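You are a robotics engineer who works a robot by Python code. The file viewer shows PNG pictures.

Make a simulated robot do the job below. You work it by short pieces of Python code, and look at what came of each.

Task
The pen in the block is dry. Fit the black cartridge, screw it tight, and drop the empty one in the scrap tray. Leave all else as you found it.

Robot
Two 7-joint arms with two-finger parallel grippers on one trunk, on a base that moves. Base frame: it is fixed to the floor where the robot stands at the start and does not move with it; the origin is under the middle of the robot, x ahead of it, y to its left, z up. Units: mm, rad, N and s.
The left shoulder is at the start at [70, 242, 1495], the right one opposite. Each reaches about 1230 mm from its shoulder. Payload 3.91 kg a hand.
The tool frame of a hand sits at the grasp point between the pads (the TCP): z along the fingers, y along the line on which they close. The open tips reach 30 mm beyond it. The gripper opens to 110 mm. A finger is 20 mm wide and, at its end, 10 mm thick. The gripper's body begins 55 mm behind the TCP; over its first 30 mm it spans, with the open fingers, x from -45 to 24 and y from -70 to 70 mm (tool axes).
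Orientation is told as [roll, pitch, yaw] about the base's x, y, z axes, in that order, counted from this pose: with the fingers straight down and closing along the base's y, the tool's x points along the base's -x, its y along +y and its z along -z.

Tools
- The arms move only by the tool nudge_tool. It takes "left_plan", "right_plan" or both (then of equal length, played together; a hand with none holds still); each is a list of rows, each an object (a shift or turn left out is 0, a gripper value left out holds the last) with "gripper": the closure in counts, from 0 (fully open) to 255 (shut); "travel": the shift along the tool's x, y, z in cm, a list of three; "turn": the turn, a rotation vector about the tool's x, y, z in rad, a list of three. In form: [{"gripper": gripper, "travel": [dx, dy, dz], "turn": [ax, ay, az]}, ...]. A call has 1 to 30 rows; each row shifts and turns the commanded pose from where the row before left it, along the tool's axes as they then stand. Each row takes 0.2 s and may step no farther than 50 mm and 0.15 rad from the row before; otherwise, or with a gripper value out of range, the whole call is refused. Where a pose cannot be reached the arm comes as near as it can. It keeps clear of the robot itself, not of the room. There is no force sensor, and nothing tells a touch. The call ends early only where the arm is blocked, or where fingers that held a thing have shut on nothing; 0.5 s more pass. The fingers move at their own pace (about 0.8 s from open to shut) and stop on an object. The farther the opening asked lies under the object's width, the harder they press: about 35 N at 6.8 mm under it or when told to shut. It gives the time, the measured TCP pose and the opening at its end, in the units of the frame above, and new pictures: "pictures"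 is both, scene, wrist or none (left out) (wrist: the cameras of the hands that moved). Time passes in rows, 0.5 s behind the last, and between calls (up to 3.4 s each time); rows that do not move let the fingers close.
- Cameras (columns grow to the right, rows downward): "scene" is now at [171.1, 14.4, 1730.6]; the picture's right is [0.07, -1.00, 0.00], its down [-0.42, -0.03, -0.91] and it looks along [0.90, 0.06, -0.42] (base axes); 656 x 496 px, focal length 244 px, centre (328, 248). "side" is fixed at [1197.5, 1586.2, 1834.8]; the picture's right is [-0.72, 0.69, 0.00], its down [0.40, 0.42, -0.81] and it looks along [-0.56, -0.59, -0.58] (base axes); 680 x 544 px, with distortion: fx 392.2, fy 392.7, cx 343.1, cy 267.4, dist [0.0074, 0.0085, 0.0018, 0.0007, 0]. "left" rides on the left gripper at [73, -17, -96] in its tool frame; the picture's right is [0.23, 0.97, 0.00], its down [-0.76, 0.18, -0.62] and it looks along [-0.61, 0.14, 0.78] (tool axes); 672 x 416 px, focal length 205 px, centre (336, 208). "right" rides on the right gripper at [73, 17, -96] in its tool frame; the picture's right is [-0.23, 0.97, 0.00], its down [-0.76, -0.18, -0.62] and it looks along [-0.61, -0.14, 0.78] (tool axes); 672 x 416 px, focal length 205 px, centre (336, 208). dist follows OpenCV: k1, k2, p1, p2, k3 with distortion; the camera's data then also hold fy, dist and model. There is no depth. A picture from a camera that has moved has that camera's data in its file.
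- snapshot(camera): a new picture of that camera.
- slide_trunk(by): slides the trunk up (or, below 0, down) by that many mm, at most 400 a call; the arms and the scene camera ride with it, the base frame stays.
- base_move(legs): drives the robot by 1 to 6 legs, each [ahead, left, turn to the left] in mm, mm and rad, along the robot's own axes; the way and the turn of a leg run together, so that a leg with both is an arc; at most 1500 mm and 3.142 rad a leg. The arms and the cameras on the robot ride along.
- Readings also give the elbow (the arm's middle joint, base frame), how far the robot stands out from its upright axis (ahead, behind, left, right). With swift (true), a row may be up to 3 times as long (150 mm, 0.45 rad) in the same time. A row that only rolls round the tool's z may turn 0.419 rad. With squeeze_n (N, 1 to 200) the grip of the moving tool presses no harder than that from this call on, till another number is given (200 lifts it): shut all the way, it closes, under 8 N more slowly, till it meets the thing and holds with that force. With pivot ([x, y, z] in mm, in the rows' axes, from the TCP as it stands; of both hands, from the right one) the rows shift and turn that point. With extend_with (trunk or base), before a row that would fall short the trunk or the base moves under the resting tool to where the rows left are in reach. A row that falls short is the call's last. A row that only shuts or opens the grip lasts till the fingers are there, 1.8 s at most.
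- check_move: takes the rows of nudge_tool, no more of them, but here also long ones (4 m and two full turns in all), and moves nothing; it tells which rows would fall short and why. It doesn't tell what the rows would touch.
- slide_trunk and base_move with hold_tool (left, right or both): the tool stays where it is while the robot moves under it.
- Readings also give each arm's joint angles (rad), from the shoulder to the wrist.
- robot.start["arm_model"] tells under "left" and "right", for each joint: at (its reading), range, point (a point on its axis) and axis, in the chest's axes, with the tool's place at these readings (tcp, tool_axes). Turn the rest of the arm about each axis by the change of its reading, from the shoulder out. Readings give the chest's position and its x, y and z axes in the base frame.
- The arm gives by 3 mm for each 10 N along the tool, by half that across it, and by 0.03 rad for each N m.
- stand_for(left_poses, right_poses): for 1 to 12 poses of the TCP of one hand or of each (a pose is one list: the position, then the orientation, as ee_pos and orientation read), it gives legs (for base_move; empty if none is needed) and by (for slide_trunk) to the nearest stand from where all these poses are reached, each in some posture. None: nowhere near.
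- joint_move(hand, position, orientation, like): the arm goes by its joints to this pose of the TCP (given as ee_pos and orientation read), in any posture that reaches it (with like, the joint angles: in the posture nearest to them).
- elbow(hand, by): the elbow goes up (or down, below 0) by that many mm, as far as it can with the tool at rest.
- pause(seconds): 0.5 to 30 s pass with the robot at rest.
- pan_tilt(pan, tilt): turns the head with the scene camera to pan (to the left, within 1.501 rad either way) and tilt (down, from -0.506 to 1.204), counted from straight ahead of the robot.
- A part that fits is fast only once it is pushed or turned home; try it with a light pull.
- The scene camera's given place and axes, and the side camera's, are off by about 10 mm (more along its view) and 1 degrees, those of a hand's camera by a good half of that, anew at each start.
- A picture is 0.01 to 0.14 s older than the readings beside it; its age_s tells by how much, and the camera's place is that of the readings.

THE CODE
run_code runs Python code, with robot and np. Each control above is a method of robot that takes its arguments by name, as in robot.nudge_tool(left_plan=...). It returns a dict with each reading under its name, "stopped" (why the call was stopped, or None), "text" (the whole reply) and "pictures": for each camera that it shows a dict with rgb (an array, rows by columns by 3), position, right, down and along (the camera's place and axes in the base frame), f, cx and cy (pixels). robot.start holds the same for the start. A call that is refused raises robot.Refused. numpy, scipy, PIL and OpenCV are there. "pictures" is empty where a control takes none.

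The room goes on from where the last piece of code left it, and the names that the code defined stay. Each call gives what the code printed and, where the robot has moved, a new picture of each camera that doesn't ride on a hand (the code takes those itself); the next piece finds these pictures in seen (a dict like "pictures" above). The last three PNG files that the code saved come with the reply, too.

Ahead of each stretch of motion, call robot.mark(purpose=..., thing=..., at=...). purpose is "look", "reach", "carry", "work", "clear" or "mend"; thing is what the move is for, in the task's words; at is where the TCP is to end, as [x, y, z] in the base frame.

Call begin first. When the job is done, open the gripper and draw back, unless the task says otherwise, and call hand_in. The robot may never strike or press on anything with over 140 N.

Request:
begin()

```text
The code runs in /workdir/runs/start0.
t: 0.0
left_ee_pos: [710.6, 526.8, 1028.3]
left_orientation: [0.0, 0.002, 0.0]
left_grip_width: 110.3
left_joint angles: [0.438, 1.007, -0.55, 1.71, 1.059, -1.593, 0.405]
left_elbow: [226.6, 691.1, 1230.2]
right_ee_pos: [878.6, -117.6, 1067.6]
right_orientation: [-0.003, 0.001, 0.001]
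right_grip_width: 110.0
right_joint angles: [0.611, -0.122, -0.077, 1.414, -0.061, -2.025, 0.106]
right_elbow: [404.2, -172.5, 1075.2]
trunk travel left (down, up): [-940.0, 0.0]
robot x, y, heading: [0.2, 4.2, -0.004]
stands out: [935.0, 270.0, 791.0, 312.0]
chest position: [13.8, 5.5, 1494.1]
chest axes: [[1.0, 0.0, -0.0089], [0.0, 1.0, -0.0041], [0.0089, 0.0041, 1.0]]
head pan, tilt: [0.068, 0.429]
at 0 s; pictures: scene, side
```

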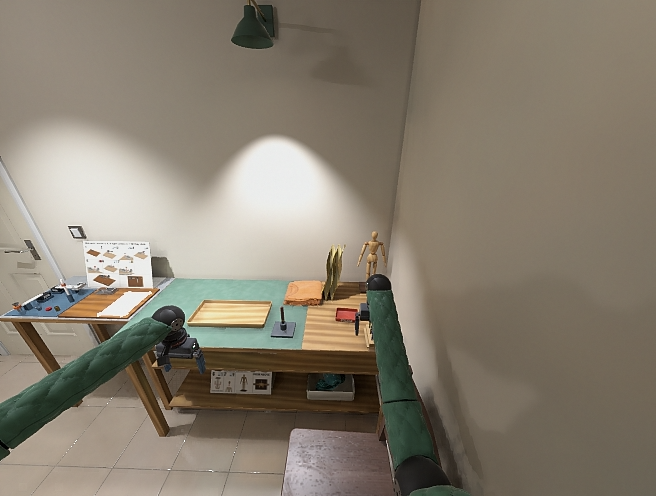

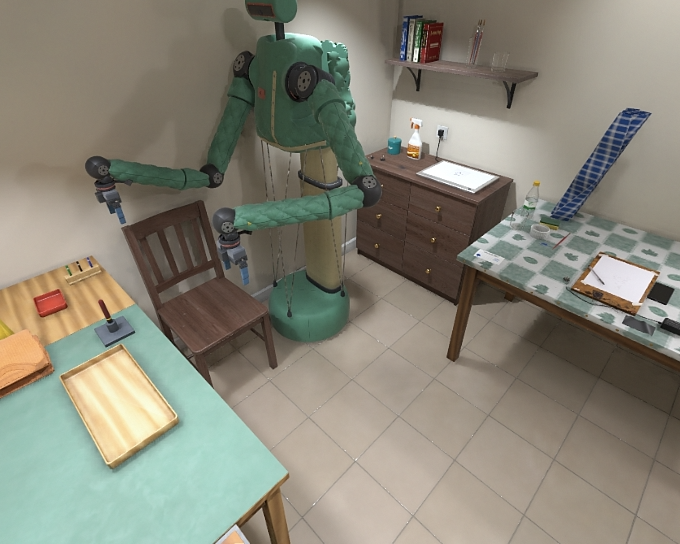

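```python
import numpy as np, cv2
from PIL import Image
print({k:v for k,v in robot.start.items() if k not in('pictures','text')})
P=robot.start['pictures']
for k,p in P.items(): print(k,{a:b for a,b in p.items() if a!='rgb'})
def crop(p,box,s,name):
    im=Image.fromarray(p['rgb']).crop(box); im=im.resize((im.width*s,im.height*s),Image.BICUBIC); im.save(name)
crop(P['scene'],(240,260,400,370),7,'a.png')
crop(P['side'],(10,230,170,370),7,'b.png')
r=robot.snapshot(camera='right'); print(r['text'])
Image.fromarray(r['pictures']['right']['rgb']).resize((1344,832),Image.BICUBIC).save('c.png')
```

```text
{'stopped': None, 't': 0.0, 'left_ee_pos': [710.6, 526.8, 1028.3], 'left_orientation': [0.0, 0.002, 0.0], 'left_grip_width': 110.3, 'left_joint angles': [0.438, 1.007, -0.55, 1.71, 1.059, -1.593, 0.405], 'left_elbow': [226.6, 691.1, 1230.2], 'right_ee_pos': [878.6, -117.6, 1067.6], 'right_orientation': [-0.003, 0.001, 0.001], 'right_grip_width': 110.0, 'right_joint angles': [0.611, -0.122, -0.077, 1.414, -0.061, -2.025, 0.106], 'right_elbow': [404.2, -172.5, 1075.2], 'trunk travel left (down, up)': [-940.0, 0.0], 'robot x, y, heading': [0.2, 4.2, -0.004], 'stands out': [935.0, 270.0, 791.0, 312.0], 'chest position': [13.8, 5.5, 1494.1], 'chest axes': [[1.0, 0.0, -0.0089], [0.0, 1.0, -0.0041], [0.0089, 0.0041, 1.0]], 'head pan, tilt': [0.068, 0.429], 'arm_model': {'left': {'at': [0.43808, 1.00705, -0.55065, 1.70972, 1.05889, -1.59331, 0.40422], 'range': [[-1.15192, 2.96706], [-0.40143, 2.56563], [-2.56563, 2.56563], [0.03491, 2.51327], [-2.86234, 2.86234], [-2.00713, 2.00713], [-3.00197, 3.00197]], 'point': [[56.7, 149.7, 1.9], [56.7, 236.3, 2.2], [94.2, 373.8, -75.4], [217.2, 684.2, -257.6], [377.3, 650.9, -269.8], [689.1, 517.2, -258.0], [690.0, 517.6, -313.0]], 'axis': [[0.0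, -1.0, -0.0041], [0.9018, -0.0017, 0.4322], [-0.2309, -0.8473, 0.4784], [-0.1605, -0.4518, -0.8776], [-0.9184, 0.394, -0.0349], [-0.3938, -0.9191, -0.0131], [-0.0166, -0.0071, 0.9998]], 'slides': [False, False, False, False, False, False, False], 'tcp': [692.3, 518.5, -447.9], 'tool_axes': [[-0.9999, 0.0007, -0.0166], [0.0006, 1.0, 0.0071], [0.0166, 0.0071, -0.9998]]}, 'right': {'at': [0.61034, -0.12305, -0.07697, 1.41441, -0.06056, -2.02423, 0.10664], 'range': [[-1.15192, 2.96706], [-0.40143, 2.56563], [-2.56563, 2.56563], [0.03491, 2.51327], [-2.86234, 2.86234], [-2.00713, 2.00713], [-3.00197, 3.00197]], 'point': [[56.7, -162.0, 0.6], [56.7, -248.7, 0.3], [150.2, -228.2, -130.8], [398.1, -177.7, -414.8], [556.2, -158.8, -375.3], [857.1, -127.3, -221.3], [858.0, -126.9, -276.3]], 'axis': [[0.0, -1.0, -0.0041], [-0.8144, 0.0024, -0.5804], [0.576, 0.126, -0.8077], [0.1336, -0.9893, -0.0591], [0.8864, 0.0926, 0.4536], [0.1065, -0.9943, -0.0051], [0.0168, 0.007, -0.9998]], 'slides': [False, False, False, False, False, False, False], 'tcp': [860.3, -126.0, -411.3], 'tool_axes': [[-0.9999, 0.0, -0.0168], [-0.0001, 1.0, 0.007], [0.0168, 0.007, -0.9998]]}}}
scene {'position': array([ 171.1,   14.4, 1730.6]), 'right': array([ 0.0685, -0.9976,  0.0035]), 'down': array([-0.4235, -0.0322, -0.9053]), 'along': array([ 0.9033,  0.0605, -0.4247]), 'f': 243.5, 'cx': 328.0, 'cy': 248.0, 'age_s': 0.03}
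right {'position': array([ 805.9, -101.1, 1163.6]), 'right': array([ 2.281e-01,  9.737e-01, -4.000e-04]), 'down': array([ 0.7618, -0.1782,  0.6228]), 'along': array([ 0.6063, -0.1424, -0.7824]), 'f': 204.7, 'cx': 336.0, 'cy': 208.0, 'age_s': 0.036}
left {'position': array([ 638.9,  510.1, 1126.5]), 'right': array([-2.273e-01,  9.738e-01, -2.000e-04]), 'down': array([0.7624, 0.1781, 0.6221]), 'along': array([ 0.6059,  0.1413, -0.7829]), 'f': 204.7, 'cx': 336.0, 'cy': 208.0, 'age_s': 0.042}
side {'position': array([1197.5, 1586.2, 1834.8]), 'right': array([-0.7211,  0.6929,  0.    ]), 'down': array([ 0.4037,  0.4201, -0.8127]), 'along': array([-0.5631, -0.586 , -0.5826]), 'f': 392.2, 'cx': 343.1, 'cy': 267.4, 'fy': 392.7, 'dist': array([0.0074, 0.0085, 0.0018, 0.0007, 0.    ]), 'model': 'radial', 'age_s': 0.05}
taken
at 0 s; pictures: a.png, b.png, c.png
```

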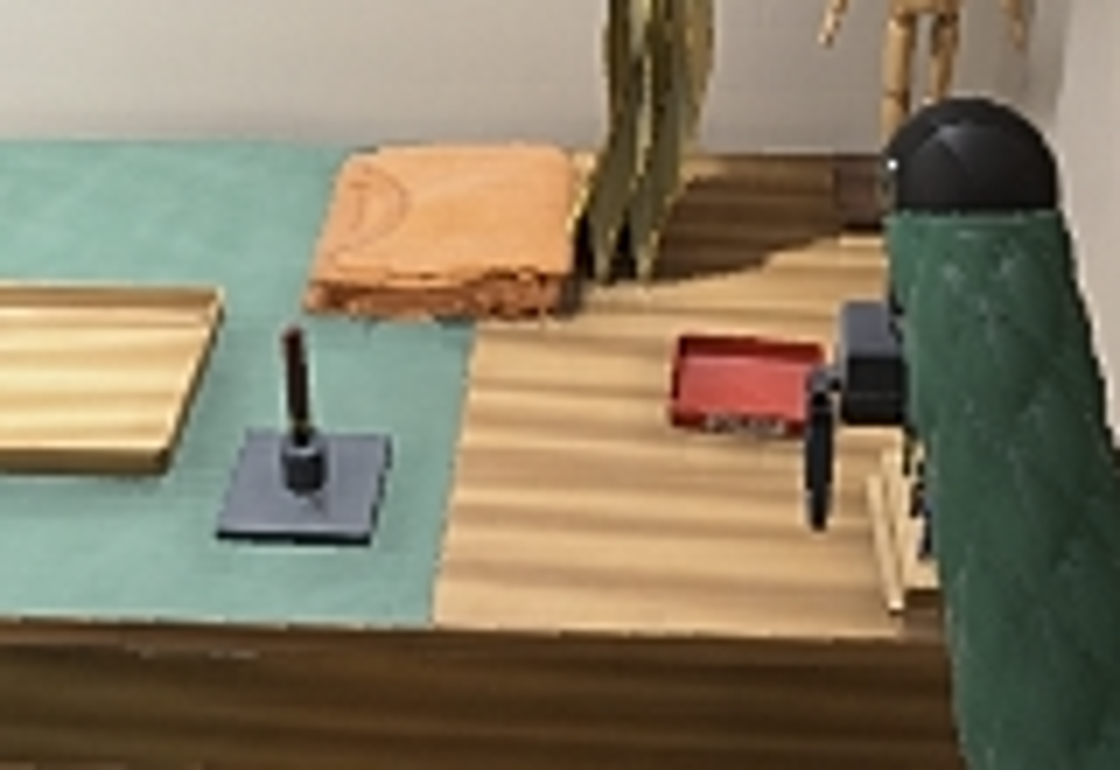

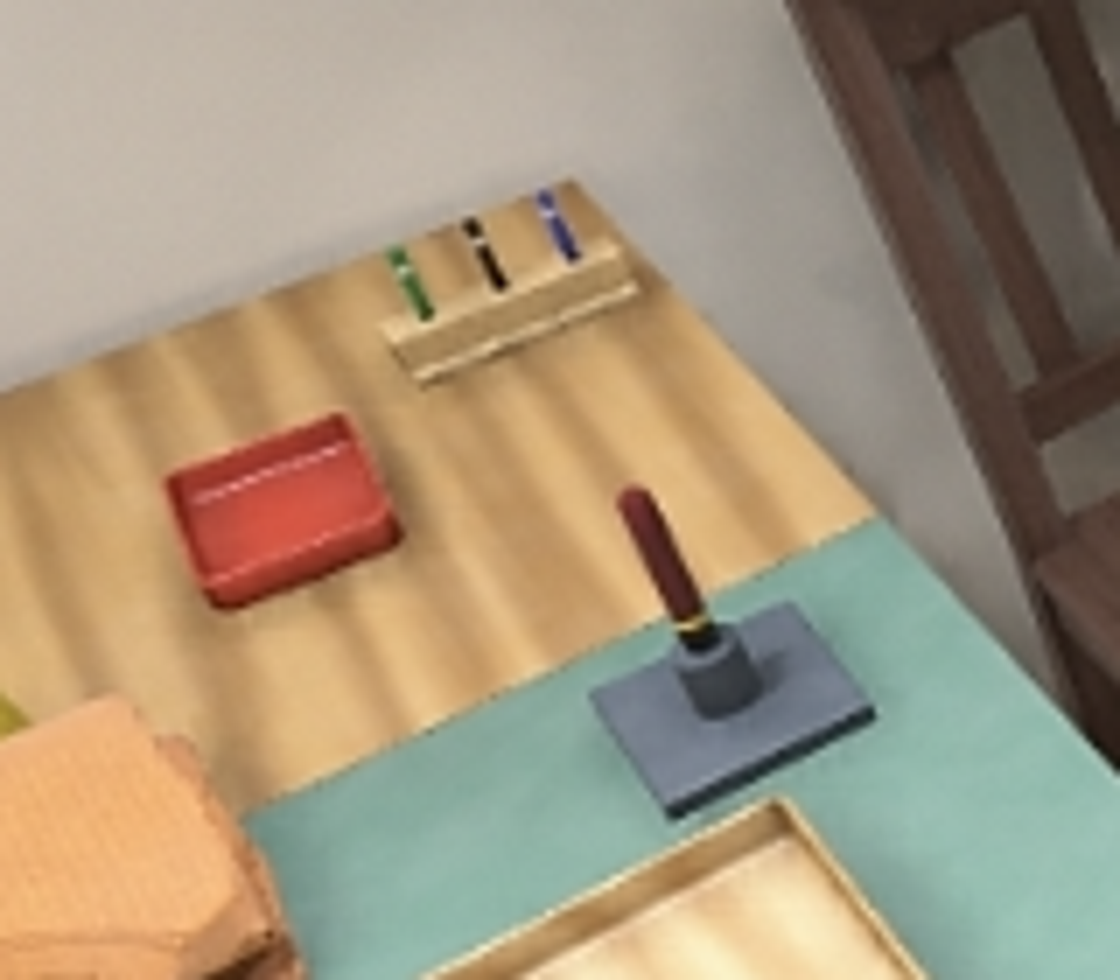

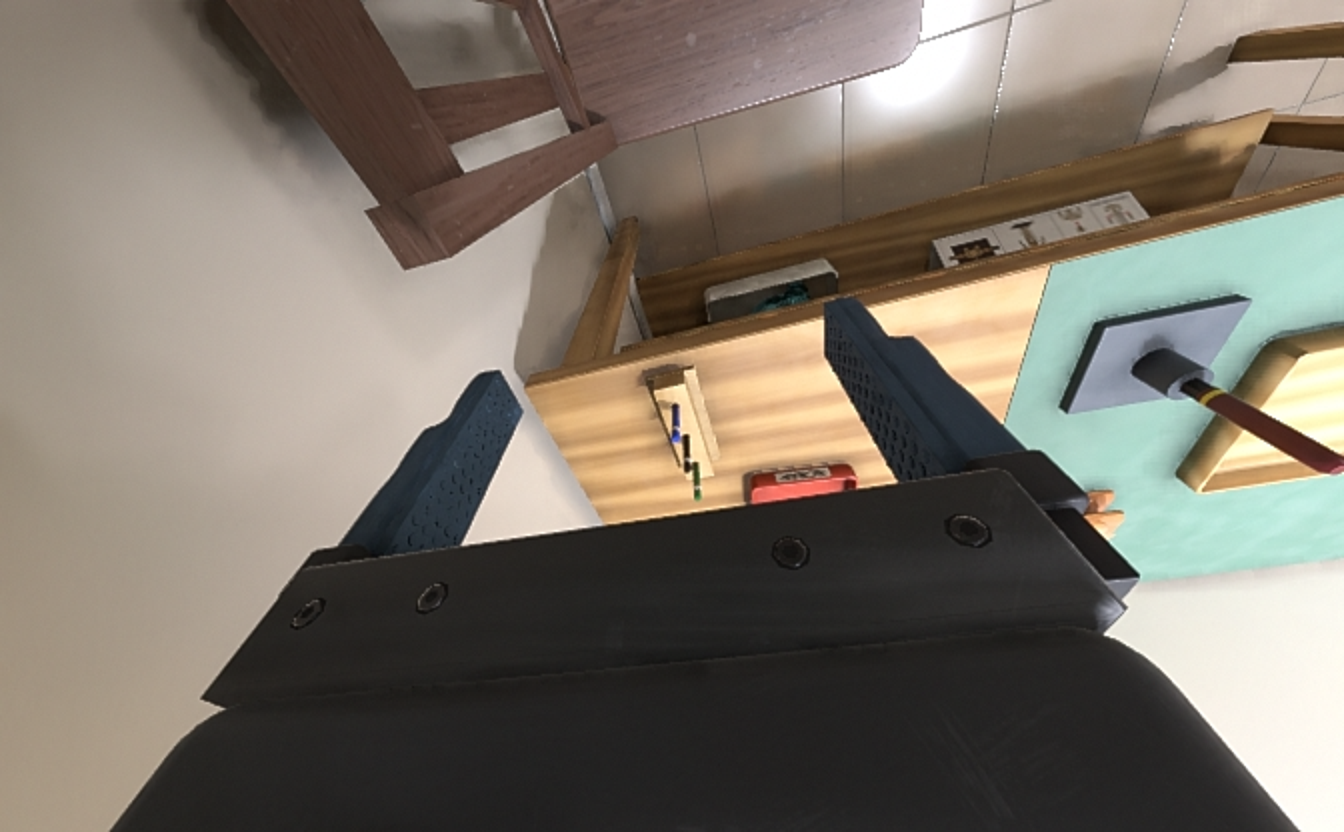

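```python
from scipy.spatial.transform import Rotation as Rot
def ray(p,u,v):
    if 'dist' in p and p.get('dist') is not None:
        K=np.array([[p['f'],0,p['cx']],[0,p['fy'],p['cy']],[0,0,1.]])
        x,y=cv2.undistortPoints(np.array([[[u,v]]],float),K,np.array(p['dist'],float))[0,0]
    else: x,y=(u-p['cx'])/p['f'],(v-p['cy'])/p['f']
    d=p['along']+x*p['right']+y*p['down']; return np.array(p['position'],float),d/np.linalg.norm(d)
def tri(*rays):
    A=np.zeros((3,3));b=np.zeros(3)
    for o,d in rays:
        M=np.eye(3)-np.outer(d,d);A+=M;b+=M@o
    X=np.linalg.solve(A,b)
    return X.round(1),[round(float(np.linalg.norm(np.cross(X-o,d))),1) for o,d in rays]
def onz(p,u,v,z):
    o,d=ray(p,u,v); return (o+d*(z-o[2])/d[2]).round(1)
def proj(p,X):
    d=np.array(X,float)-p['position']; z=d@p['along']; x=d@p['right']/z;y=d@p['down']/z
    if p.get('dist') is not None:
        k1,k2,p1,p2,k3=p['dist'];r2=x*x+y*y;s=1+k1*r2+k2*r2*r2
        x,y=x*s+2*p1*x*y+p2*(r2+2*x*x),y*s+p1*(r2+2*y*y)+2*p2*x*y
    return np.array([p['cx']+p['f']*x,p['cy']+p.get('fy',p['f'])*y])
S,D,R_,L_=P['scene'],P['side'],P['right'],P['left']
sc=lambda x,y:ray(S,240+x/7-.5,260+y/7-.5)
sd=lambda x,y:ray(D,10+x/7-.5,230+y/7-.5)
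rr=lambda x,y:ray(R_,x/2-.5,y/2-.5)
print('pen top',tri(sc(293,328),sd(630,490),rr(1340,466)))
print('ring',tri(sc(302,434),sd(694,626),rr(1208,396)))
print('plate corners',tri(sc(218,535),sd(875,705),rr(1251,298)),tri(sc(372,538),sd(793,600),rr(1100,322)),tri(sc(390,436),sd(588,694),rr(1068,413)),tri(sc(248,432),sd(668,808)))
print('blue',tri(sd(543,192),rr(676,441)),'black',tri(sd(470,220),rr(687,470)),'green',tri(sd(395,248),rr(697,498)))
print('tray',tri(sc(672,412),sd(395,515),rr(856,477)),tri(sc(680,338),sd(210,590)),tri(sc(823,343),sd(165,475)))
Image.fromarray(L_['rgb']).resize((1344,832),Image.BICUBIC).save('c.png')
crop(R_,(310,170,440,260),9,'a.png')
crop(R_,(520,135,672,250),8,'b.png')
```

```text
pen top (array([1091.8,  291.9,  976.8]), [8.2, 5.8, 9.7])
ring (array([1091.8,  291.8,  889.2]), [7.9, 5.4, 10.2])
plate corners (array([1041.1,  344.5,  837. ]), [6.6, 6.6, 9.7]) (array([1041.6,  234.6,  837. ]), [9.7, 5.7, 10.4]) (array([1141.5,  239.6,  840.3]), [10.1, 5.3, 10.9]) (array([1134.5,  354.8,  846.1]), [1.1, 1.1])
blue (array([1025.5, -149.5,  909.2]), [2.5, 2.5]) black (array([1064.5, -148.7,  907.3]), [1.3, 1.3]) green (array([1103.9, -147.4,  907.2]), [1.2, 1.2])
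tray (array([1172. ,   30.2,  851.9]), [10.4, 4.4, 11.6]) (array([1253.7,   38. ,  856.1]), [0.9, 0.9]) (array([1248.1,  -74.4,  863. ]), [0.3, 0.3])
at 0 s; pictures: c.png, a.png, b.png
```

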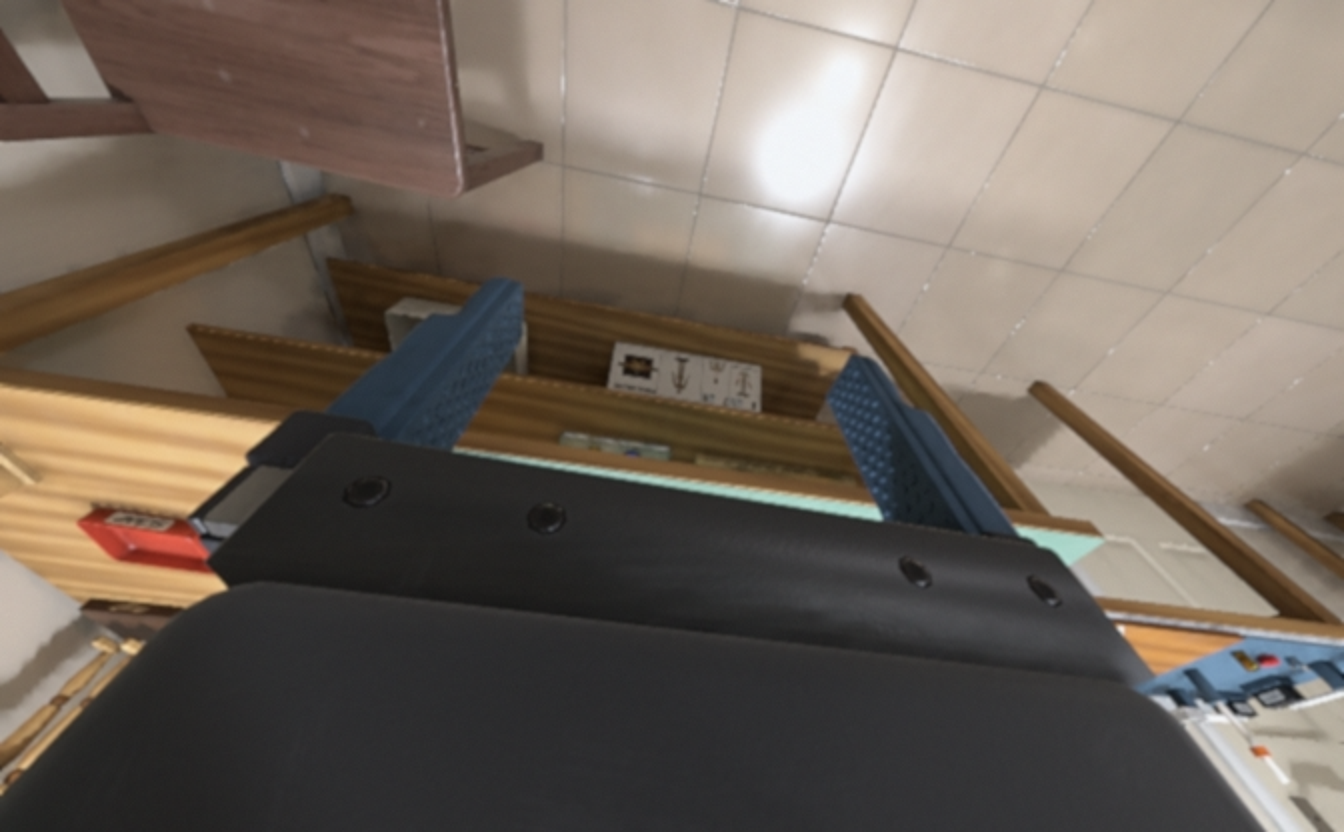

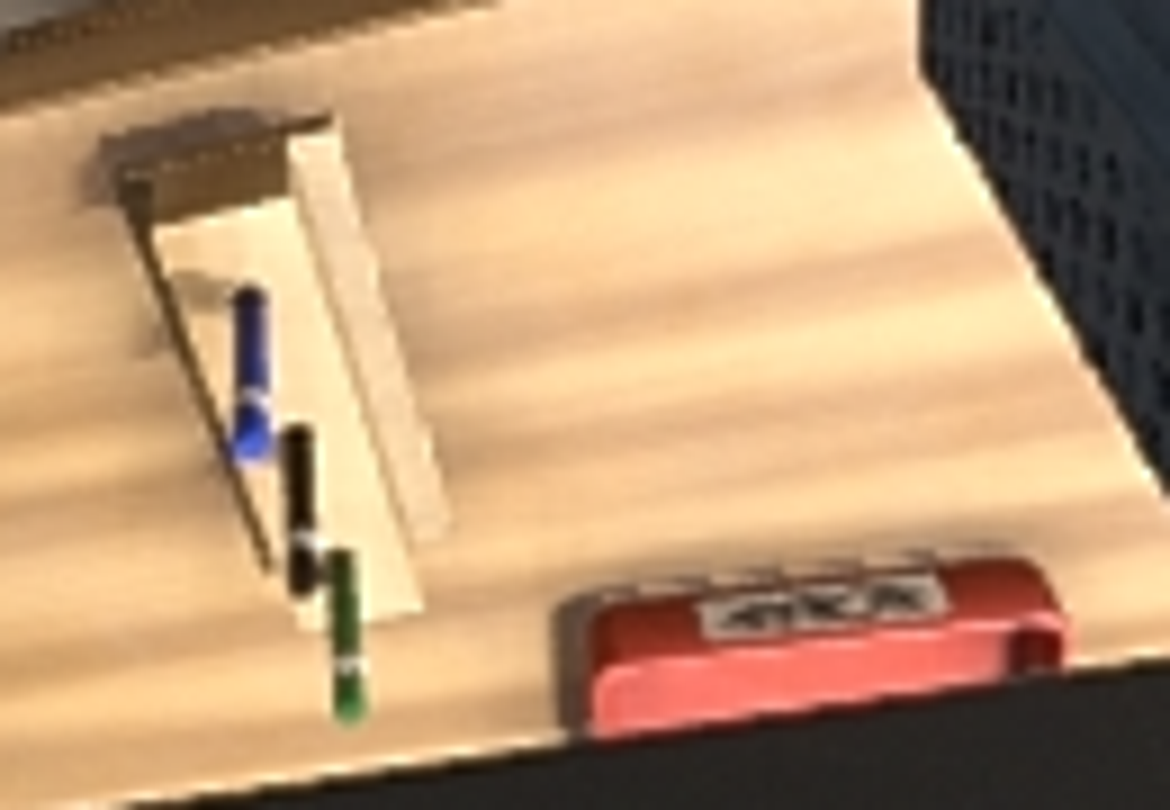

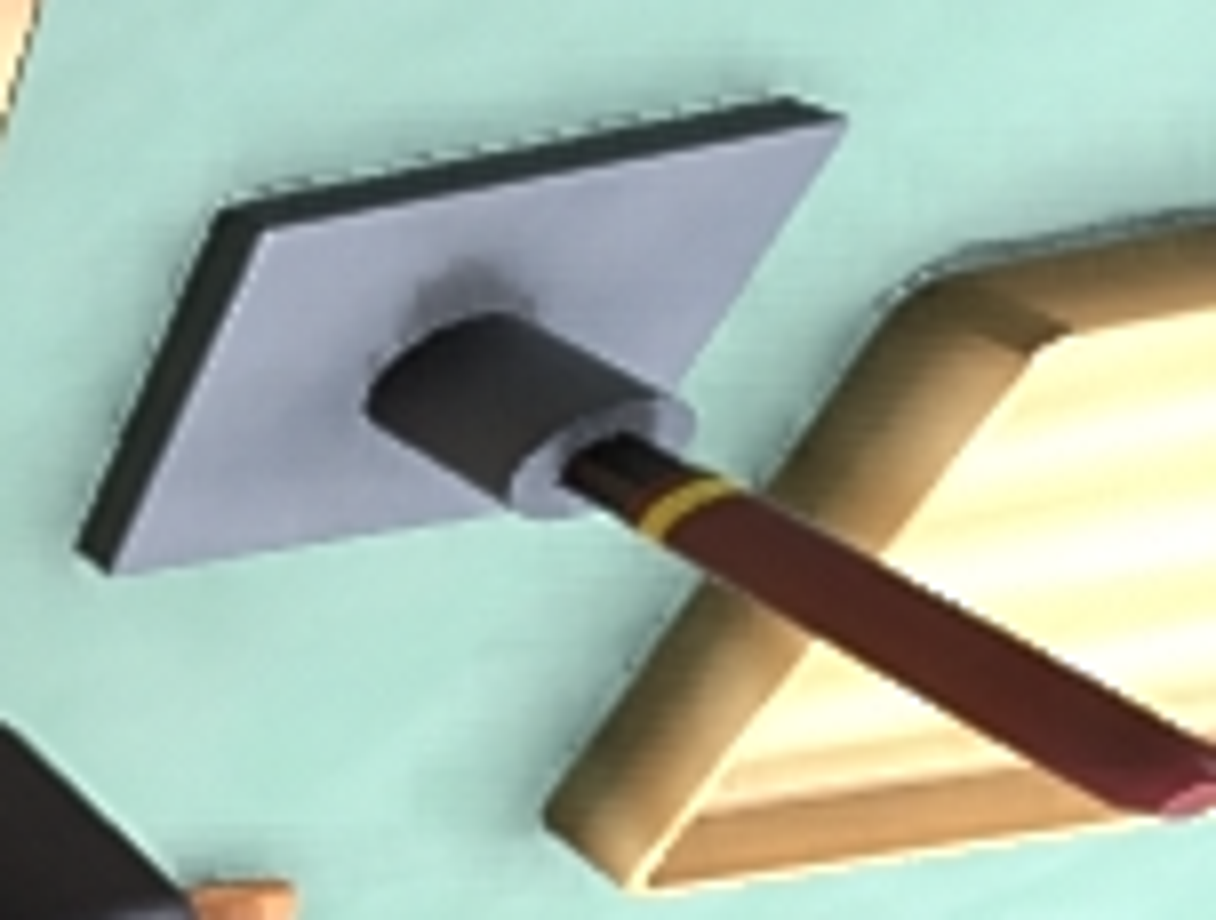

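```python
crop(D,(110,190,370,400),4,'a.png')
print('seat far-left',tri(ray(S,291,429),ray(D,193,353),rr(915,55),ray(L_,460/2,192/2)))
for n,(u,v) in dict(a=(268,307),b=(193,353),c=(157,306),d=(225,275)).items(): print(n,onz(D,u,v,450))
print('leg',onz(D,274,367,0))
print('chair back top',tri(ray(D,122,227),rr(367,210)), onz(D,203,200,900))
print('wall', onz(D,355,249,0), onz(D,255,297,0),onz(R_,300,100,0))
print('bench corner',tri(sd(572,180),rr(527,384)),onz(D,288,474,830))
for n,(u,v) in dict(tab=(457,256),).items(): print(n,onz(D,u,v,750))
print('table leg',onz(D,452,360,0),'dresser',onz(D,456,304,0),onz(D,357,253,0))
r=robot.stand_for(left_poses=[[1092,292,960,0,0,0],[1092,292,1080,0,0,0]],right_poses=[[1092,292,920,0,0,0],[1065,-149,900,0,0,0],[1210,-20,900,0,0,0],[1092,292,1020,0,0,0]])
print(r['text'])
```

```text
seat far-left (array([835.4, 223.5, 457.3]), [10.0, 11.0, 12.5, 16.8])
a [396.3 176.6 450. ]
b [832.8 200.7 450. ]
c [ 816.7 -240.5  450. ]
d [ 414.4 -234.7  450. ]
leg [420.1 185.9   0. ]
chair back top (array([ 825. , -279.5,  918.5]), [8.4, 8.4]) [ 406.3 -325.4  900. ]
wall [-837.4 -383.9    0. ] [ 140.7 -437.4    0. ] [ 977.9 -331.1    0. ]
bench corner (array([ 991.5, -291.1,  831.8]), [0.8, 0.8]) [ 947.3 1124.3  830. ]
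tab [-324.3  815.1  750. ]
table leg [-386.6  885.6    0. ] dresser [-845.6  616.4    0. ] [-805.5 -328.4    0. ]
legs: [[375.0, 525.0, 0.0]]
by: -300.0
at 0 s; pictures: scene, side, a.png
```

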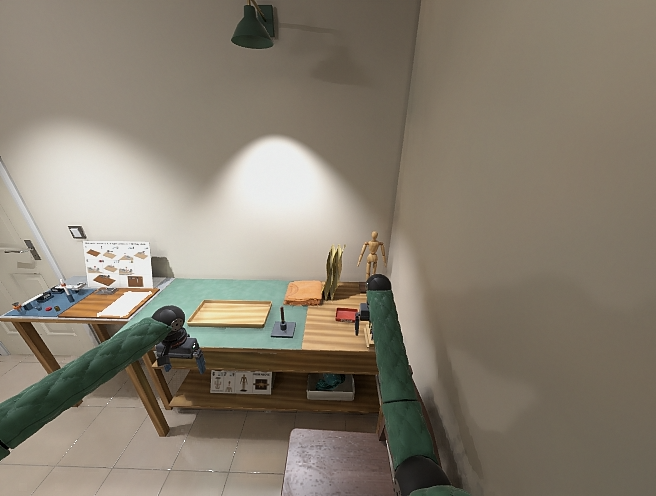

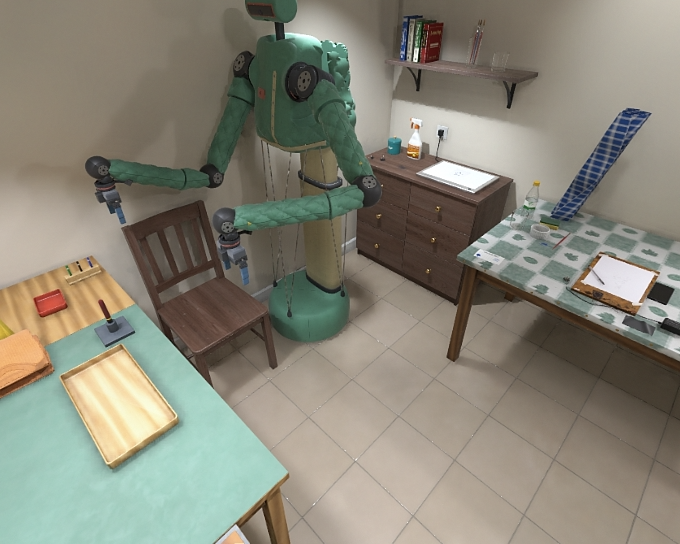

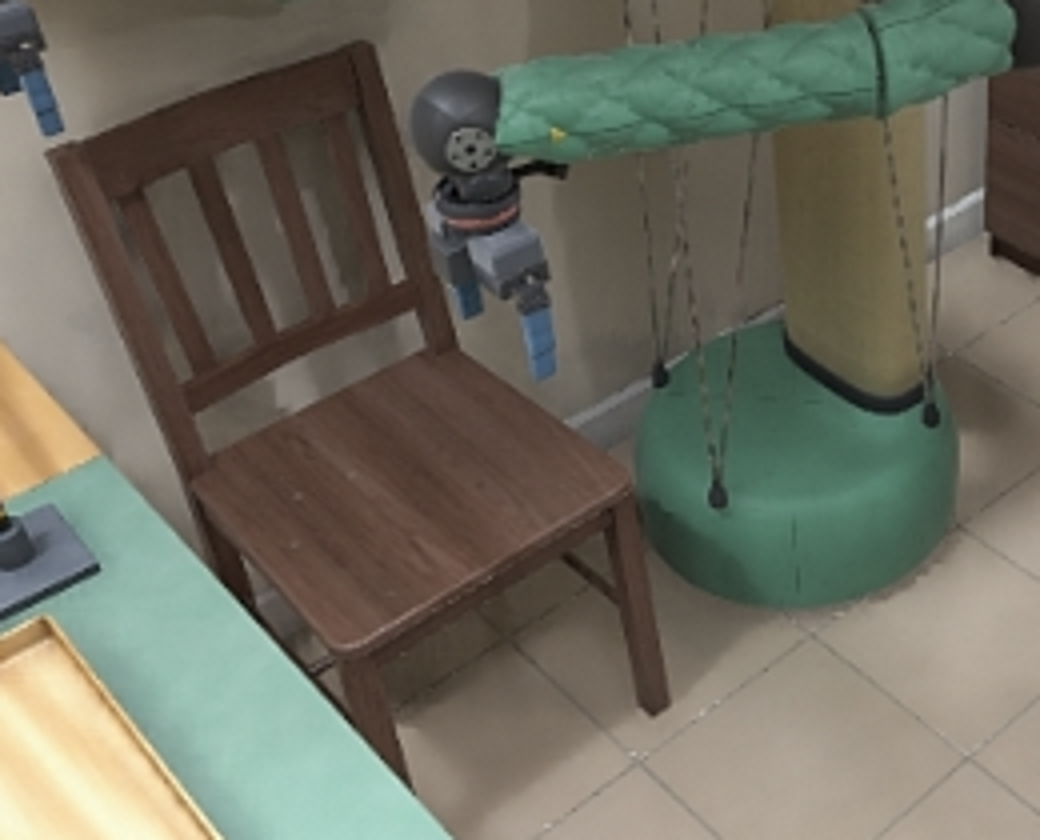

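```python
from scipy.optimize import least_squares
AM=robot.start['arm_model']; R0=np.diag([-1.,1,-1])
def Rof(o): return Rot.from_euler('xyz',o).as_matrix()@R0
def fk(h,q):
    m=AM[h]; R=np.eye(3); t=np.zeros(3); pts=[]
    for i in range(7):
        p=np.array(m['point'][i]); a=np.array(m['axis'][i]); a/=np.linalg.norm(a)
        pts.append(R@p+t)
        Ri=Rot.from_rotvec(a*(q[i]-m['at'][i])).as_matrix()
        t=R@(p-Ri@p)+t; R=R@Ri
    return R@np.array(m['tcp'])+t, R@np.array(m['tool_axes']).T, pts
CA=np.array(robot.start['chest axes']).T
def ik(h,stand,pos,ori,q0=None,dz=0):
    Rz=Rot.from_euler('z',stand[2]).as_matrix(); Rc=Rz@CA; pc=np.array([stand[0],stand[1],dz])+Rz@np.array([13.6,1.3,1494.1])
    m=AM[h]; rg=np.array(m['range']); q0=np.clip(np.array(m['at'] if q0 is None else q0),rg[:,0]+.02,rg[:,1]-.02)
    def f(q):
        p,R,_=fk(h,q)
        return np.r_[(Rc@p+pc-pos),300*Rot.from_matrix(Rc@R@Rof(ori).T).as_rotvec(),0.5*(q-q0)[:6]]
    s=least_squares(f,q0,bounds=(rg[:,0],rg[:,1]))
    return s.x.round(2),round(np.linalg.norm(s.fun[:6]),1),(Rc@fk(h,s.x)[2][3]+pc).round()
for st in [(450,560,-0.3),(500,570,-0.45),(450,570,-0.5)]:
    print(st,'hands ride to',[(np.array([st[0],st[1],0])+Rot.from_euler('z',st[2]).apply(robot.start[h+'_ee_pos'])).round() for h in('left','right')])
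    for h,p,y in [('left',[1092,292,955],st[2]),('left',[1092,292,1060],st[2]),('right',[1092,292,930],0),('right',[1092,292,1000],0),('right',[1065,-149,905],0),('right',[1210,-20,910],0)]:
        print('  ',h,p,ik(h,st,np.array(p),[0,0,y]))
print('plant base',onz(S,329,300,830),'towel',onz(S,284,305,830),onz(S,322,305,830),'mannequin',onz(S,366,293,830),'back',onz(S,300,280,830))
for u,v,y in [(498,371,-55),(522,411,-55),(825,303,55),(825,357,55)]:
    o,d=rr(u,v); Rt=Rof(robot.start['right_orientation']); o=Rt.T@(o-robot.start['right_ee_pos']); d=Rt.T@d
    print((o+d*(y-o[1])/d[1]).round(1),(o+d*(30-o[2])/d[2]).round(1))
```

```text
(450, 560, -0.3) hands ride to [array([1285.,  853., 1028.]), array([1255.,  188., 1068.])]
   left [1092, 292, 955] (array([ 0.67,  0.26, -1.05,  1.61,  0.71, -1.73,  1.03]), np.float64(0.0), array([ 950.,  769., 1092.]))
   left [1092, 292, 1060] (array([ 0.77,  0.28, -1.03,  1.72,  0.82, -1.87,  1.11]), np.float64(0.0), array([ 986.,  766., 1128.]))
   right [1092, 292, 930] (array([ 0.22, -0.13, -0.21,  1.68, -0.08, -1.93, -0.09]), np.float64(0.0), array([613., 333., 981.]))
   right [1092, 292, 1000] (array([ 0.39,  0.17, -0.53,  1.77,  0.37, -2.01,  0.31]), np.float64(0.0), array([ 643.,  163., 1010.]))
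   right [1065, -149, 905] (array([ 0.43,  0.16,  0.27,  1.33,  0.03, -1.78, -0.61]), np.float64(0.0), array([ 659.,  136., 1026.]))
   right [1210, -20, 910] (array([ 0.59,  0.05,  0.09,  1.12, -0.  , -1.71, -0.4 ]), np.float64(0.0), array([ 750.,  175., 1066.]))
(500, 570, -0.45) hands ride to [array([1369.,  735., 1028.]), array([1240.,   82., 1068.])]
   left [1092, 292, 955] (array([ 0.61,  0.4 , -1.02,  1.77,  0.72, -1.74,  1.03]), np.float64(0.0), array([1022.,  784., 1086.]))
   left [1092, 292, 1060] (array([ 0.7 ,  0.41, -0.99,  1.88,  0.84, -1.88,  1.11]), np.float64(0.0), array([1059.,  775., 1121.]))
   right [1092, 292, 930] (array([ 0.18, -0.16, -0.33,  1.71, -0.1 , -1.93, -0.13]), np.float64(0.0), array([615., 349., 978.]))
   right [1092, 292, 1000] (array([ 0.4 ,  0.15, -0.66,  1.8 ,  0.39, -2.01,  0.31]), np.float64(0.0), array([ 643.,  162., 1010.]))
   right [1065, -149, 905] (array([ 0.45,  0.09,  0.18,  1.33,  0.01, -1.78, -0.65]), np.float64(0.0), array([ 670.,  151., 1025.]))
   right [1210, -20, 910] (array([ 0.58, -0.03,  0.  ,  1.14, -0.03, -1.72, -0.44]), np.float64(0.0), array([ 758.,  191., 1062.]))
(450, 570, -0.5) hands ride to [array([1326.,  692., 1028.]), array([1165.,   46., 1068.])]
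   left [1092, 292, 955] (array([ 0.62,  0.45, -0.96,  1.71,  0.75, -1.72,  0.92]), np.float64(0.0), array([ 995.,  781., 1099.]))
   left [1092, 292, 1060] (array([ 0.71,  0.47, -0.93,  1.83,  0.86, -1.85,  1.  ]), np.float64(0.0), array([1028.,  775., 1133.]))
   right [1092, 292, 930] (array([ 0.27, -0.22, -0.36,  1.56, -0.11, -1.89, -0.13]), np.float64(0.0), array([610., 350., 999.]))
   right [1092, 292, 1000] (array([ 0.41, -0.04, -0.56,  1.64,  0.2 , -2.01,  0.12]), np.float64(0.0), array([ 627.,  241., 1012.]))
   right [1065, -149, 905] (array([ 0.56,  0.06,  0.1 ,  1.16, -0.  , -1.72, -0.61]), np.float64(0.0), array([ 656.,  137., 1057.]))
   right [1210, -20, 910] (array([ 0.71, -0.09, -0.04,  0.9 , -0.04, -1.62, -0.41]), np.float64(0.0), array([ 751.,  179., 1112.]))
plant base [1356.    86.6  830. ] towel [1290.1  344.   830. ] [1306.2  124.1  830. ] mannequin [1443.6 -139.6  830. ] back [1561.2  297.4  830. ]
[ 16.5 -55.   17.4] [ 10.3 -62.9  30. ]
[ -0.5 -55.   17.7] [ -8.5 -62.7  30. ]
[ 4.2 55.  40.4] [ 9.4 52.1 30. ]
[-18.1  55.   40.6] [-11.  52.  30.]
at 0 s; pictures: none, as the robot has not moved
```

```python
def leg(p0,h0,p1,h1):
    th=h1-h0; d=np.array(p1,float)-p0; a=h0+th/2
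    v=np.array([[np.cos(a),np.sin(a)],[-np.sin(a),np.cos(a)]])@d/np.sinc(th/2/np.pi)
    return [float(v[0]),float(v[1]),float(th)]
legs=[leg([0,4],-0.004,[110,435],-0.2),leg([110,435],-0.2,[450,570],-0.5)]
print(legs)
robot.mark(purpose='reach',thing='pen in the block',at=[1326,692,1028])
r=robot.base_move(legs=legs); print(r['text']); last=r
LOG=[]
def snap(c):
    r=robot.snapshot(camera=c); p=r['pictures'][c]
    if c in('left','right'): p['tcp']=np.array(last[c+'_ee_pos']); p['ori']=np.array(last[c+'_orientation']); p['w']=last[c+'_grip_width']
    p['cam']=c; LOG.append(p); return p
def full(p,name,s=2): Image.fromarray(p['rgb']).resize((p['rgb'].shape[1]*s,p['rgb'].shape[0]*s),Image.BICUBIC).save(name)
full(snap('left'),'a.png'); full(snap('right'),'b.png')
```

```text
[[65.64749571601858, 440.66545570236156, -0.196], [274.12232123203546, 244.31572458145894, -0.3]]
t: 6.8
left_ee_pos: [1325.6, 690.9, 1030.7]
left_orientation: [-0.003, 0.002, -0.5]
left_grip_width: 110.3
left_joint angles: [0.438, 1.009, -0.55, 1.712, 1.061, -1.595, 0.405]
left_elbow: [980.0, 1063.1, 1233.6]
right_ee_pos: [1164.2, 43.6, 1068.5]
right_orientation: [-0.001, 0.002, -0.499]
right_grip_width: 110.0
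right_joint angles: [0.609, -0.122, -0.077, 1.417, -0.061, -2.026, 0.106]
right_elbow: [724.7, 221.0, 1076.1]
trunk travel left (down, up): [-940.0, 0.0]
robot x, y, heading: [449.4, 567.6, -0.502]
stands out: [933.0, 270.0, 791.0, 313.0]
chest position: [463.9, 565.6, 1493.3]
chest axes: [[0.8785, -0.4777, -0.0084], [0.4777, 0.8785, -0.0038], [0.0092, -0.0007, 1.0]]
head pan, tilt: [0.068, 0.429]
at 7 s; pictures: scene, side, a.png, b.png
```

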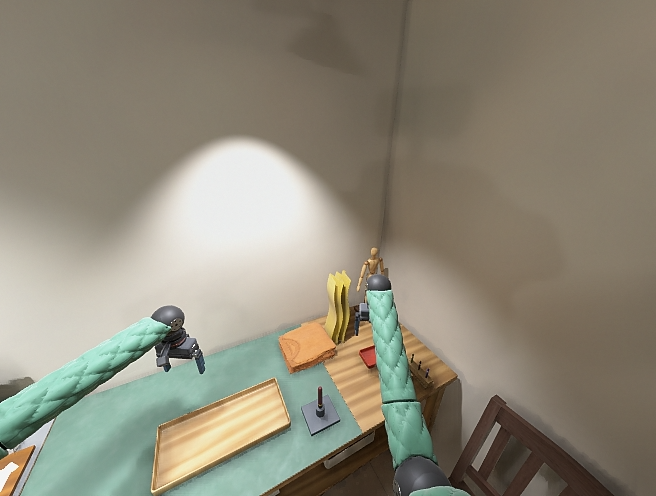

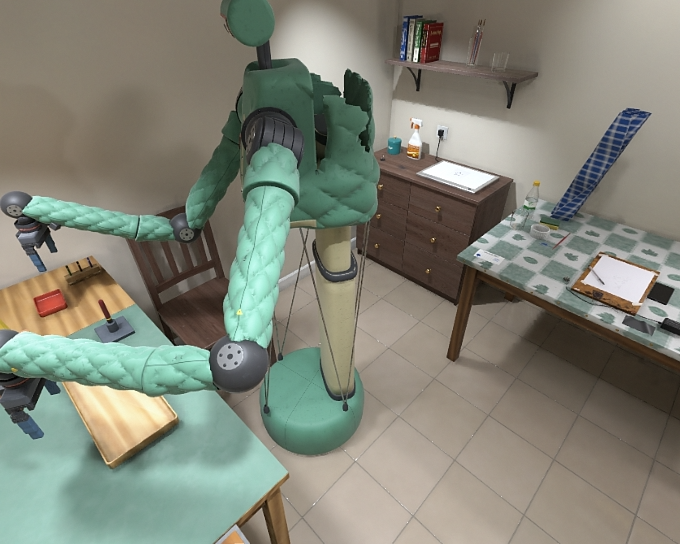

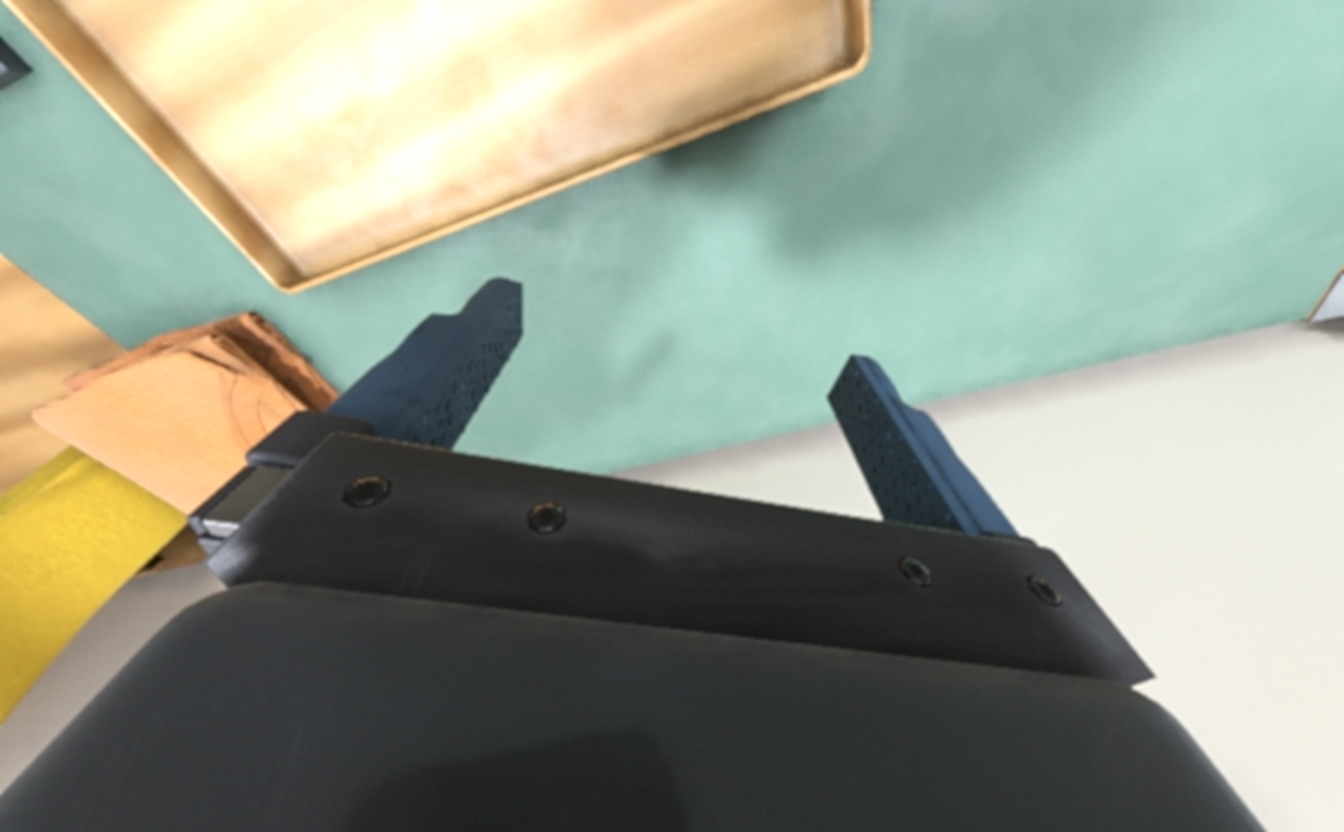

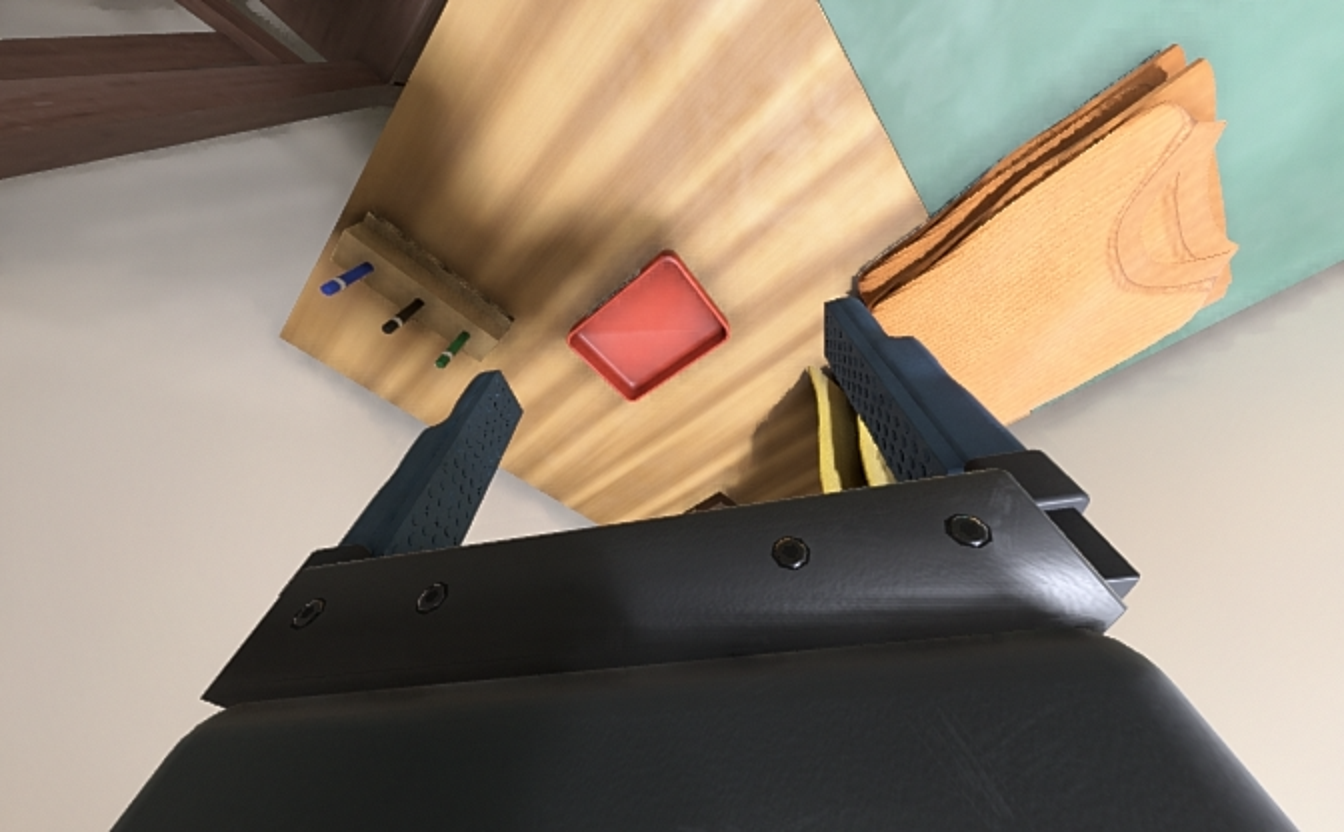

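```python
from PIL import ImageDraw
L1,R1=LOG[0],LOG[1]
for p,h in((L_,'left'),(R_,'right')):
    p['tcp']=np.array(robot.start[h+'_ee_pos']);p['ori']=np.array(robot.start[h+'_orientation']);p['cam']=h
def zoom(p,cx,cy,hw,s,gam=1.0,hh=None,step=5):
    hh=hh or hw
    x0,y0=int(cx-hw),int(cy-hh)
    a=(255*(p['rgb']/255.)**gam).astype(np.uint8)
    im=Image.fromarray(a).crop((x0,y0,x0+2*hw,y0+2*hh)).resize((2*hw*s,2*hh*s),Image.BICUBIC)
    d=ImageDraw.Draw(im)
    for x in range(x0,x0+2*hw):
        if x%step==0:
            X=(x-x0+.5)*s; d.line([X,0,X,6],fill='yellow'); d.text((X-8,7),str(x),fill='yellow')
            for y in range(y0,y0+2*hh):
                if y%step==0: Y=(y-y0+.5)*s; d.rectangle([X-.5,Y-.5,X+.5,Y+.5],fill='red')
    for y in range(y0,y0+2*hh):
        if y%step==0: Y=(y-y0+.5)*s; d.line([0,Y,6,Y],fill='yellow'); d.text((8,Y-5),str(y),fill='yellow')
    return im
def sheet(ims,n,name):
    w=max(i.width for i in ims);h=max(i.height for i in ims)
    S_=Image.new('RGB',(w*n,h*((len(ims)+n-1)//n)))
    for k,i in enumerate(ims): S_.paste(i,(w*(k%n),h*(k//n)))
    S_.save(name)
sheet([zoom(R1,252,200,20,15,.6),zoom(R_,418,165,20,15,.6),zoom(L1,256,155,20,15,.6),zoom(L1,425,190,20,15,.6)],2,'a.png')
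sheet([zoom(R1,x,y,15,10,.5) for x,y in[(153,306),(215,298),(395,276),(484,265)]]+[zoom(L1,x,y,15,10,.5) for x,y in[(183,246),(273,258),(457,286),(522,295)]],4,'b.png')
```

```text
at 7 s; pictures: a.png, b.png
```

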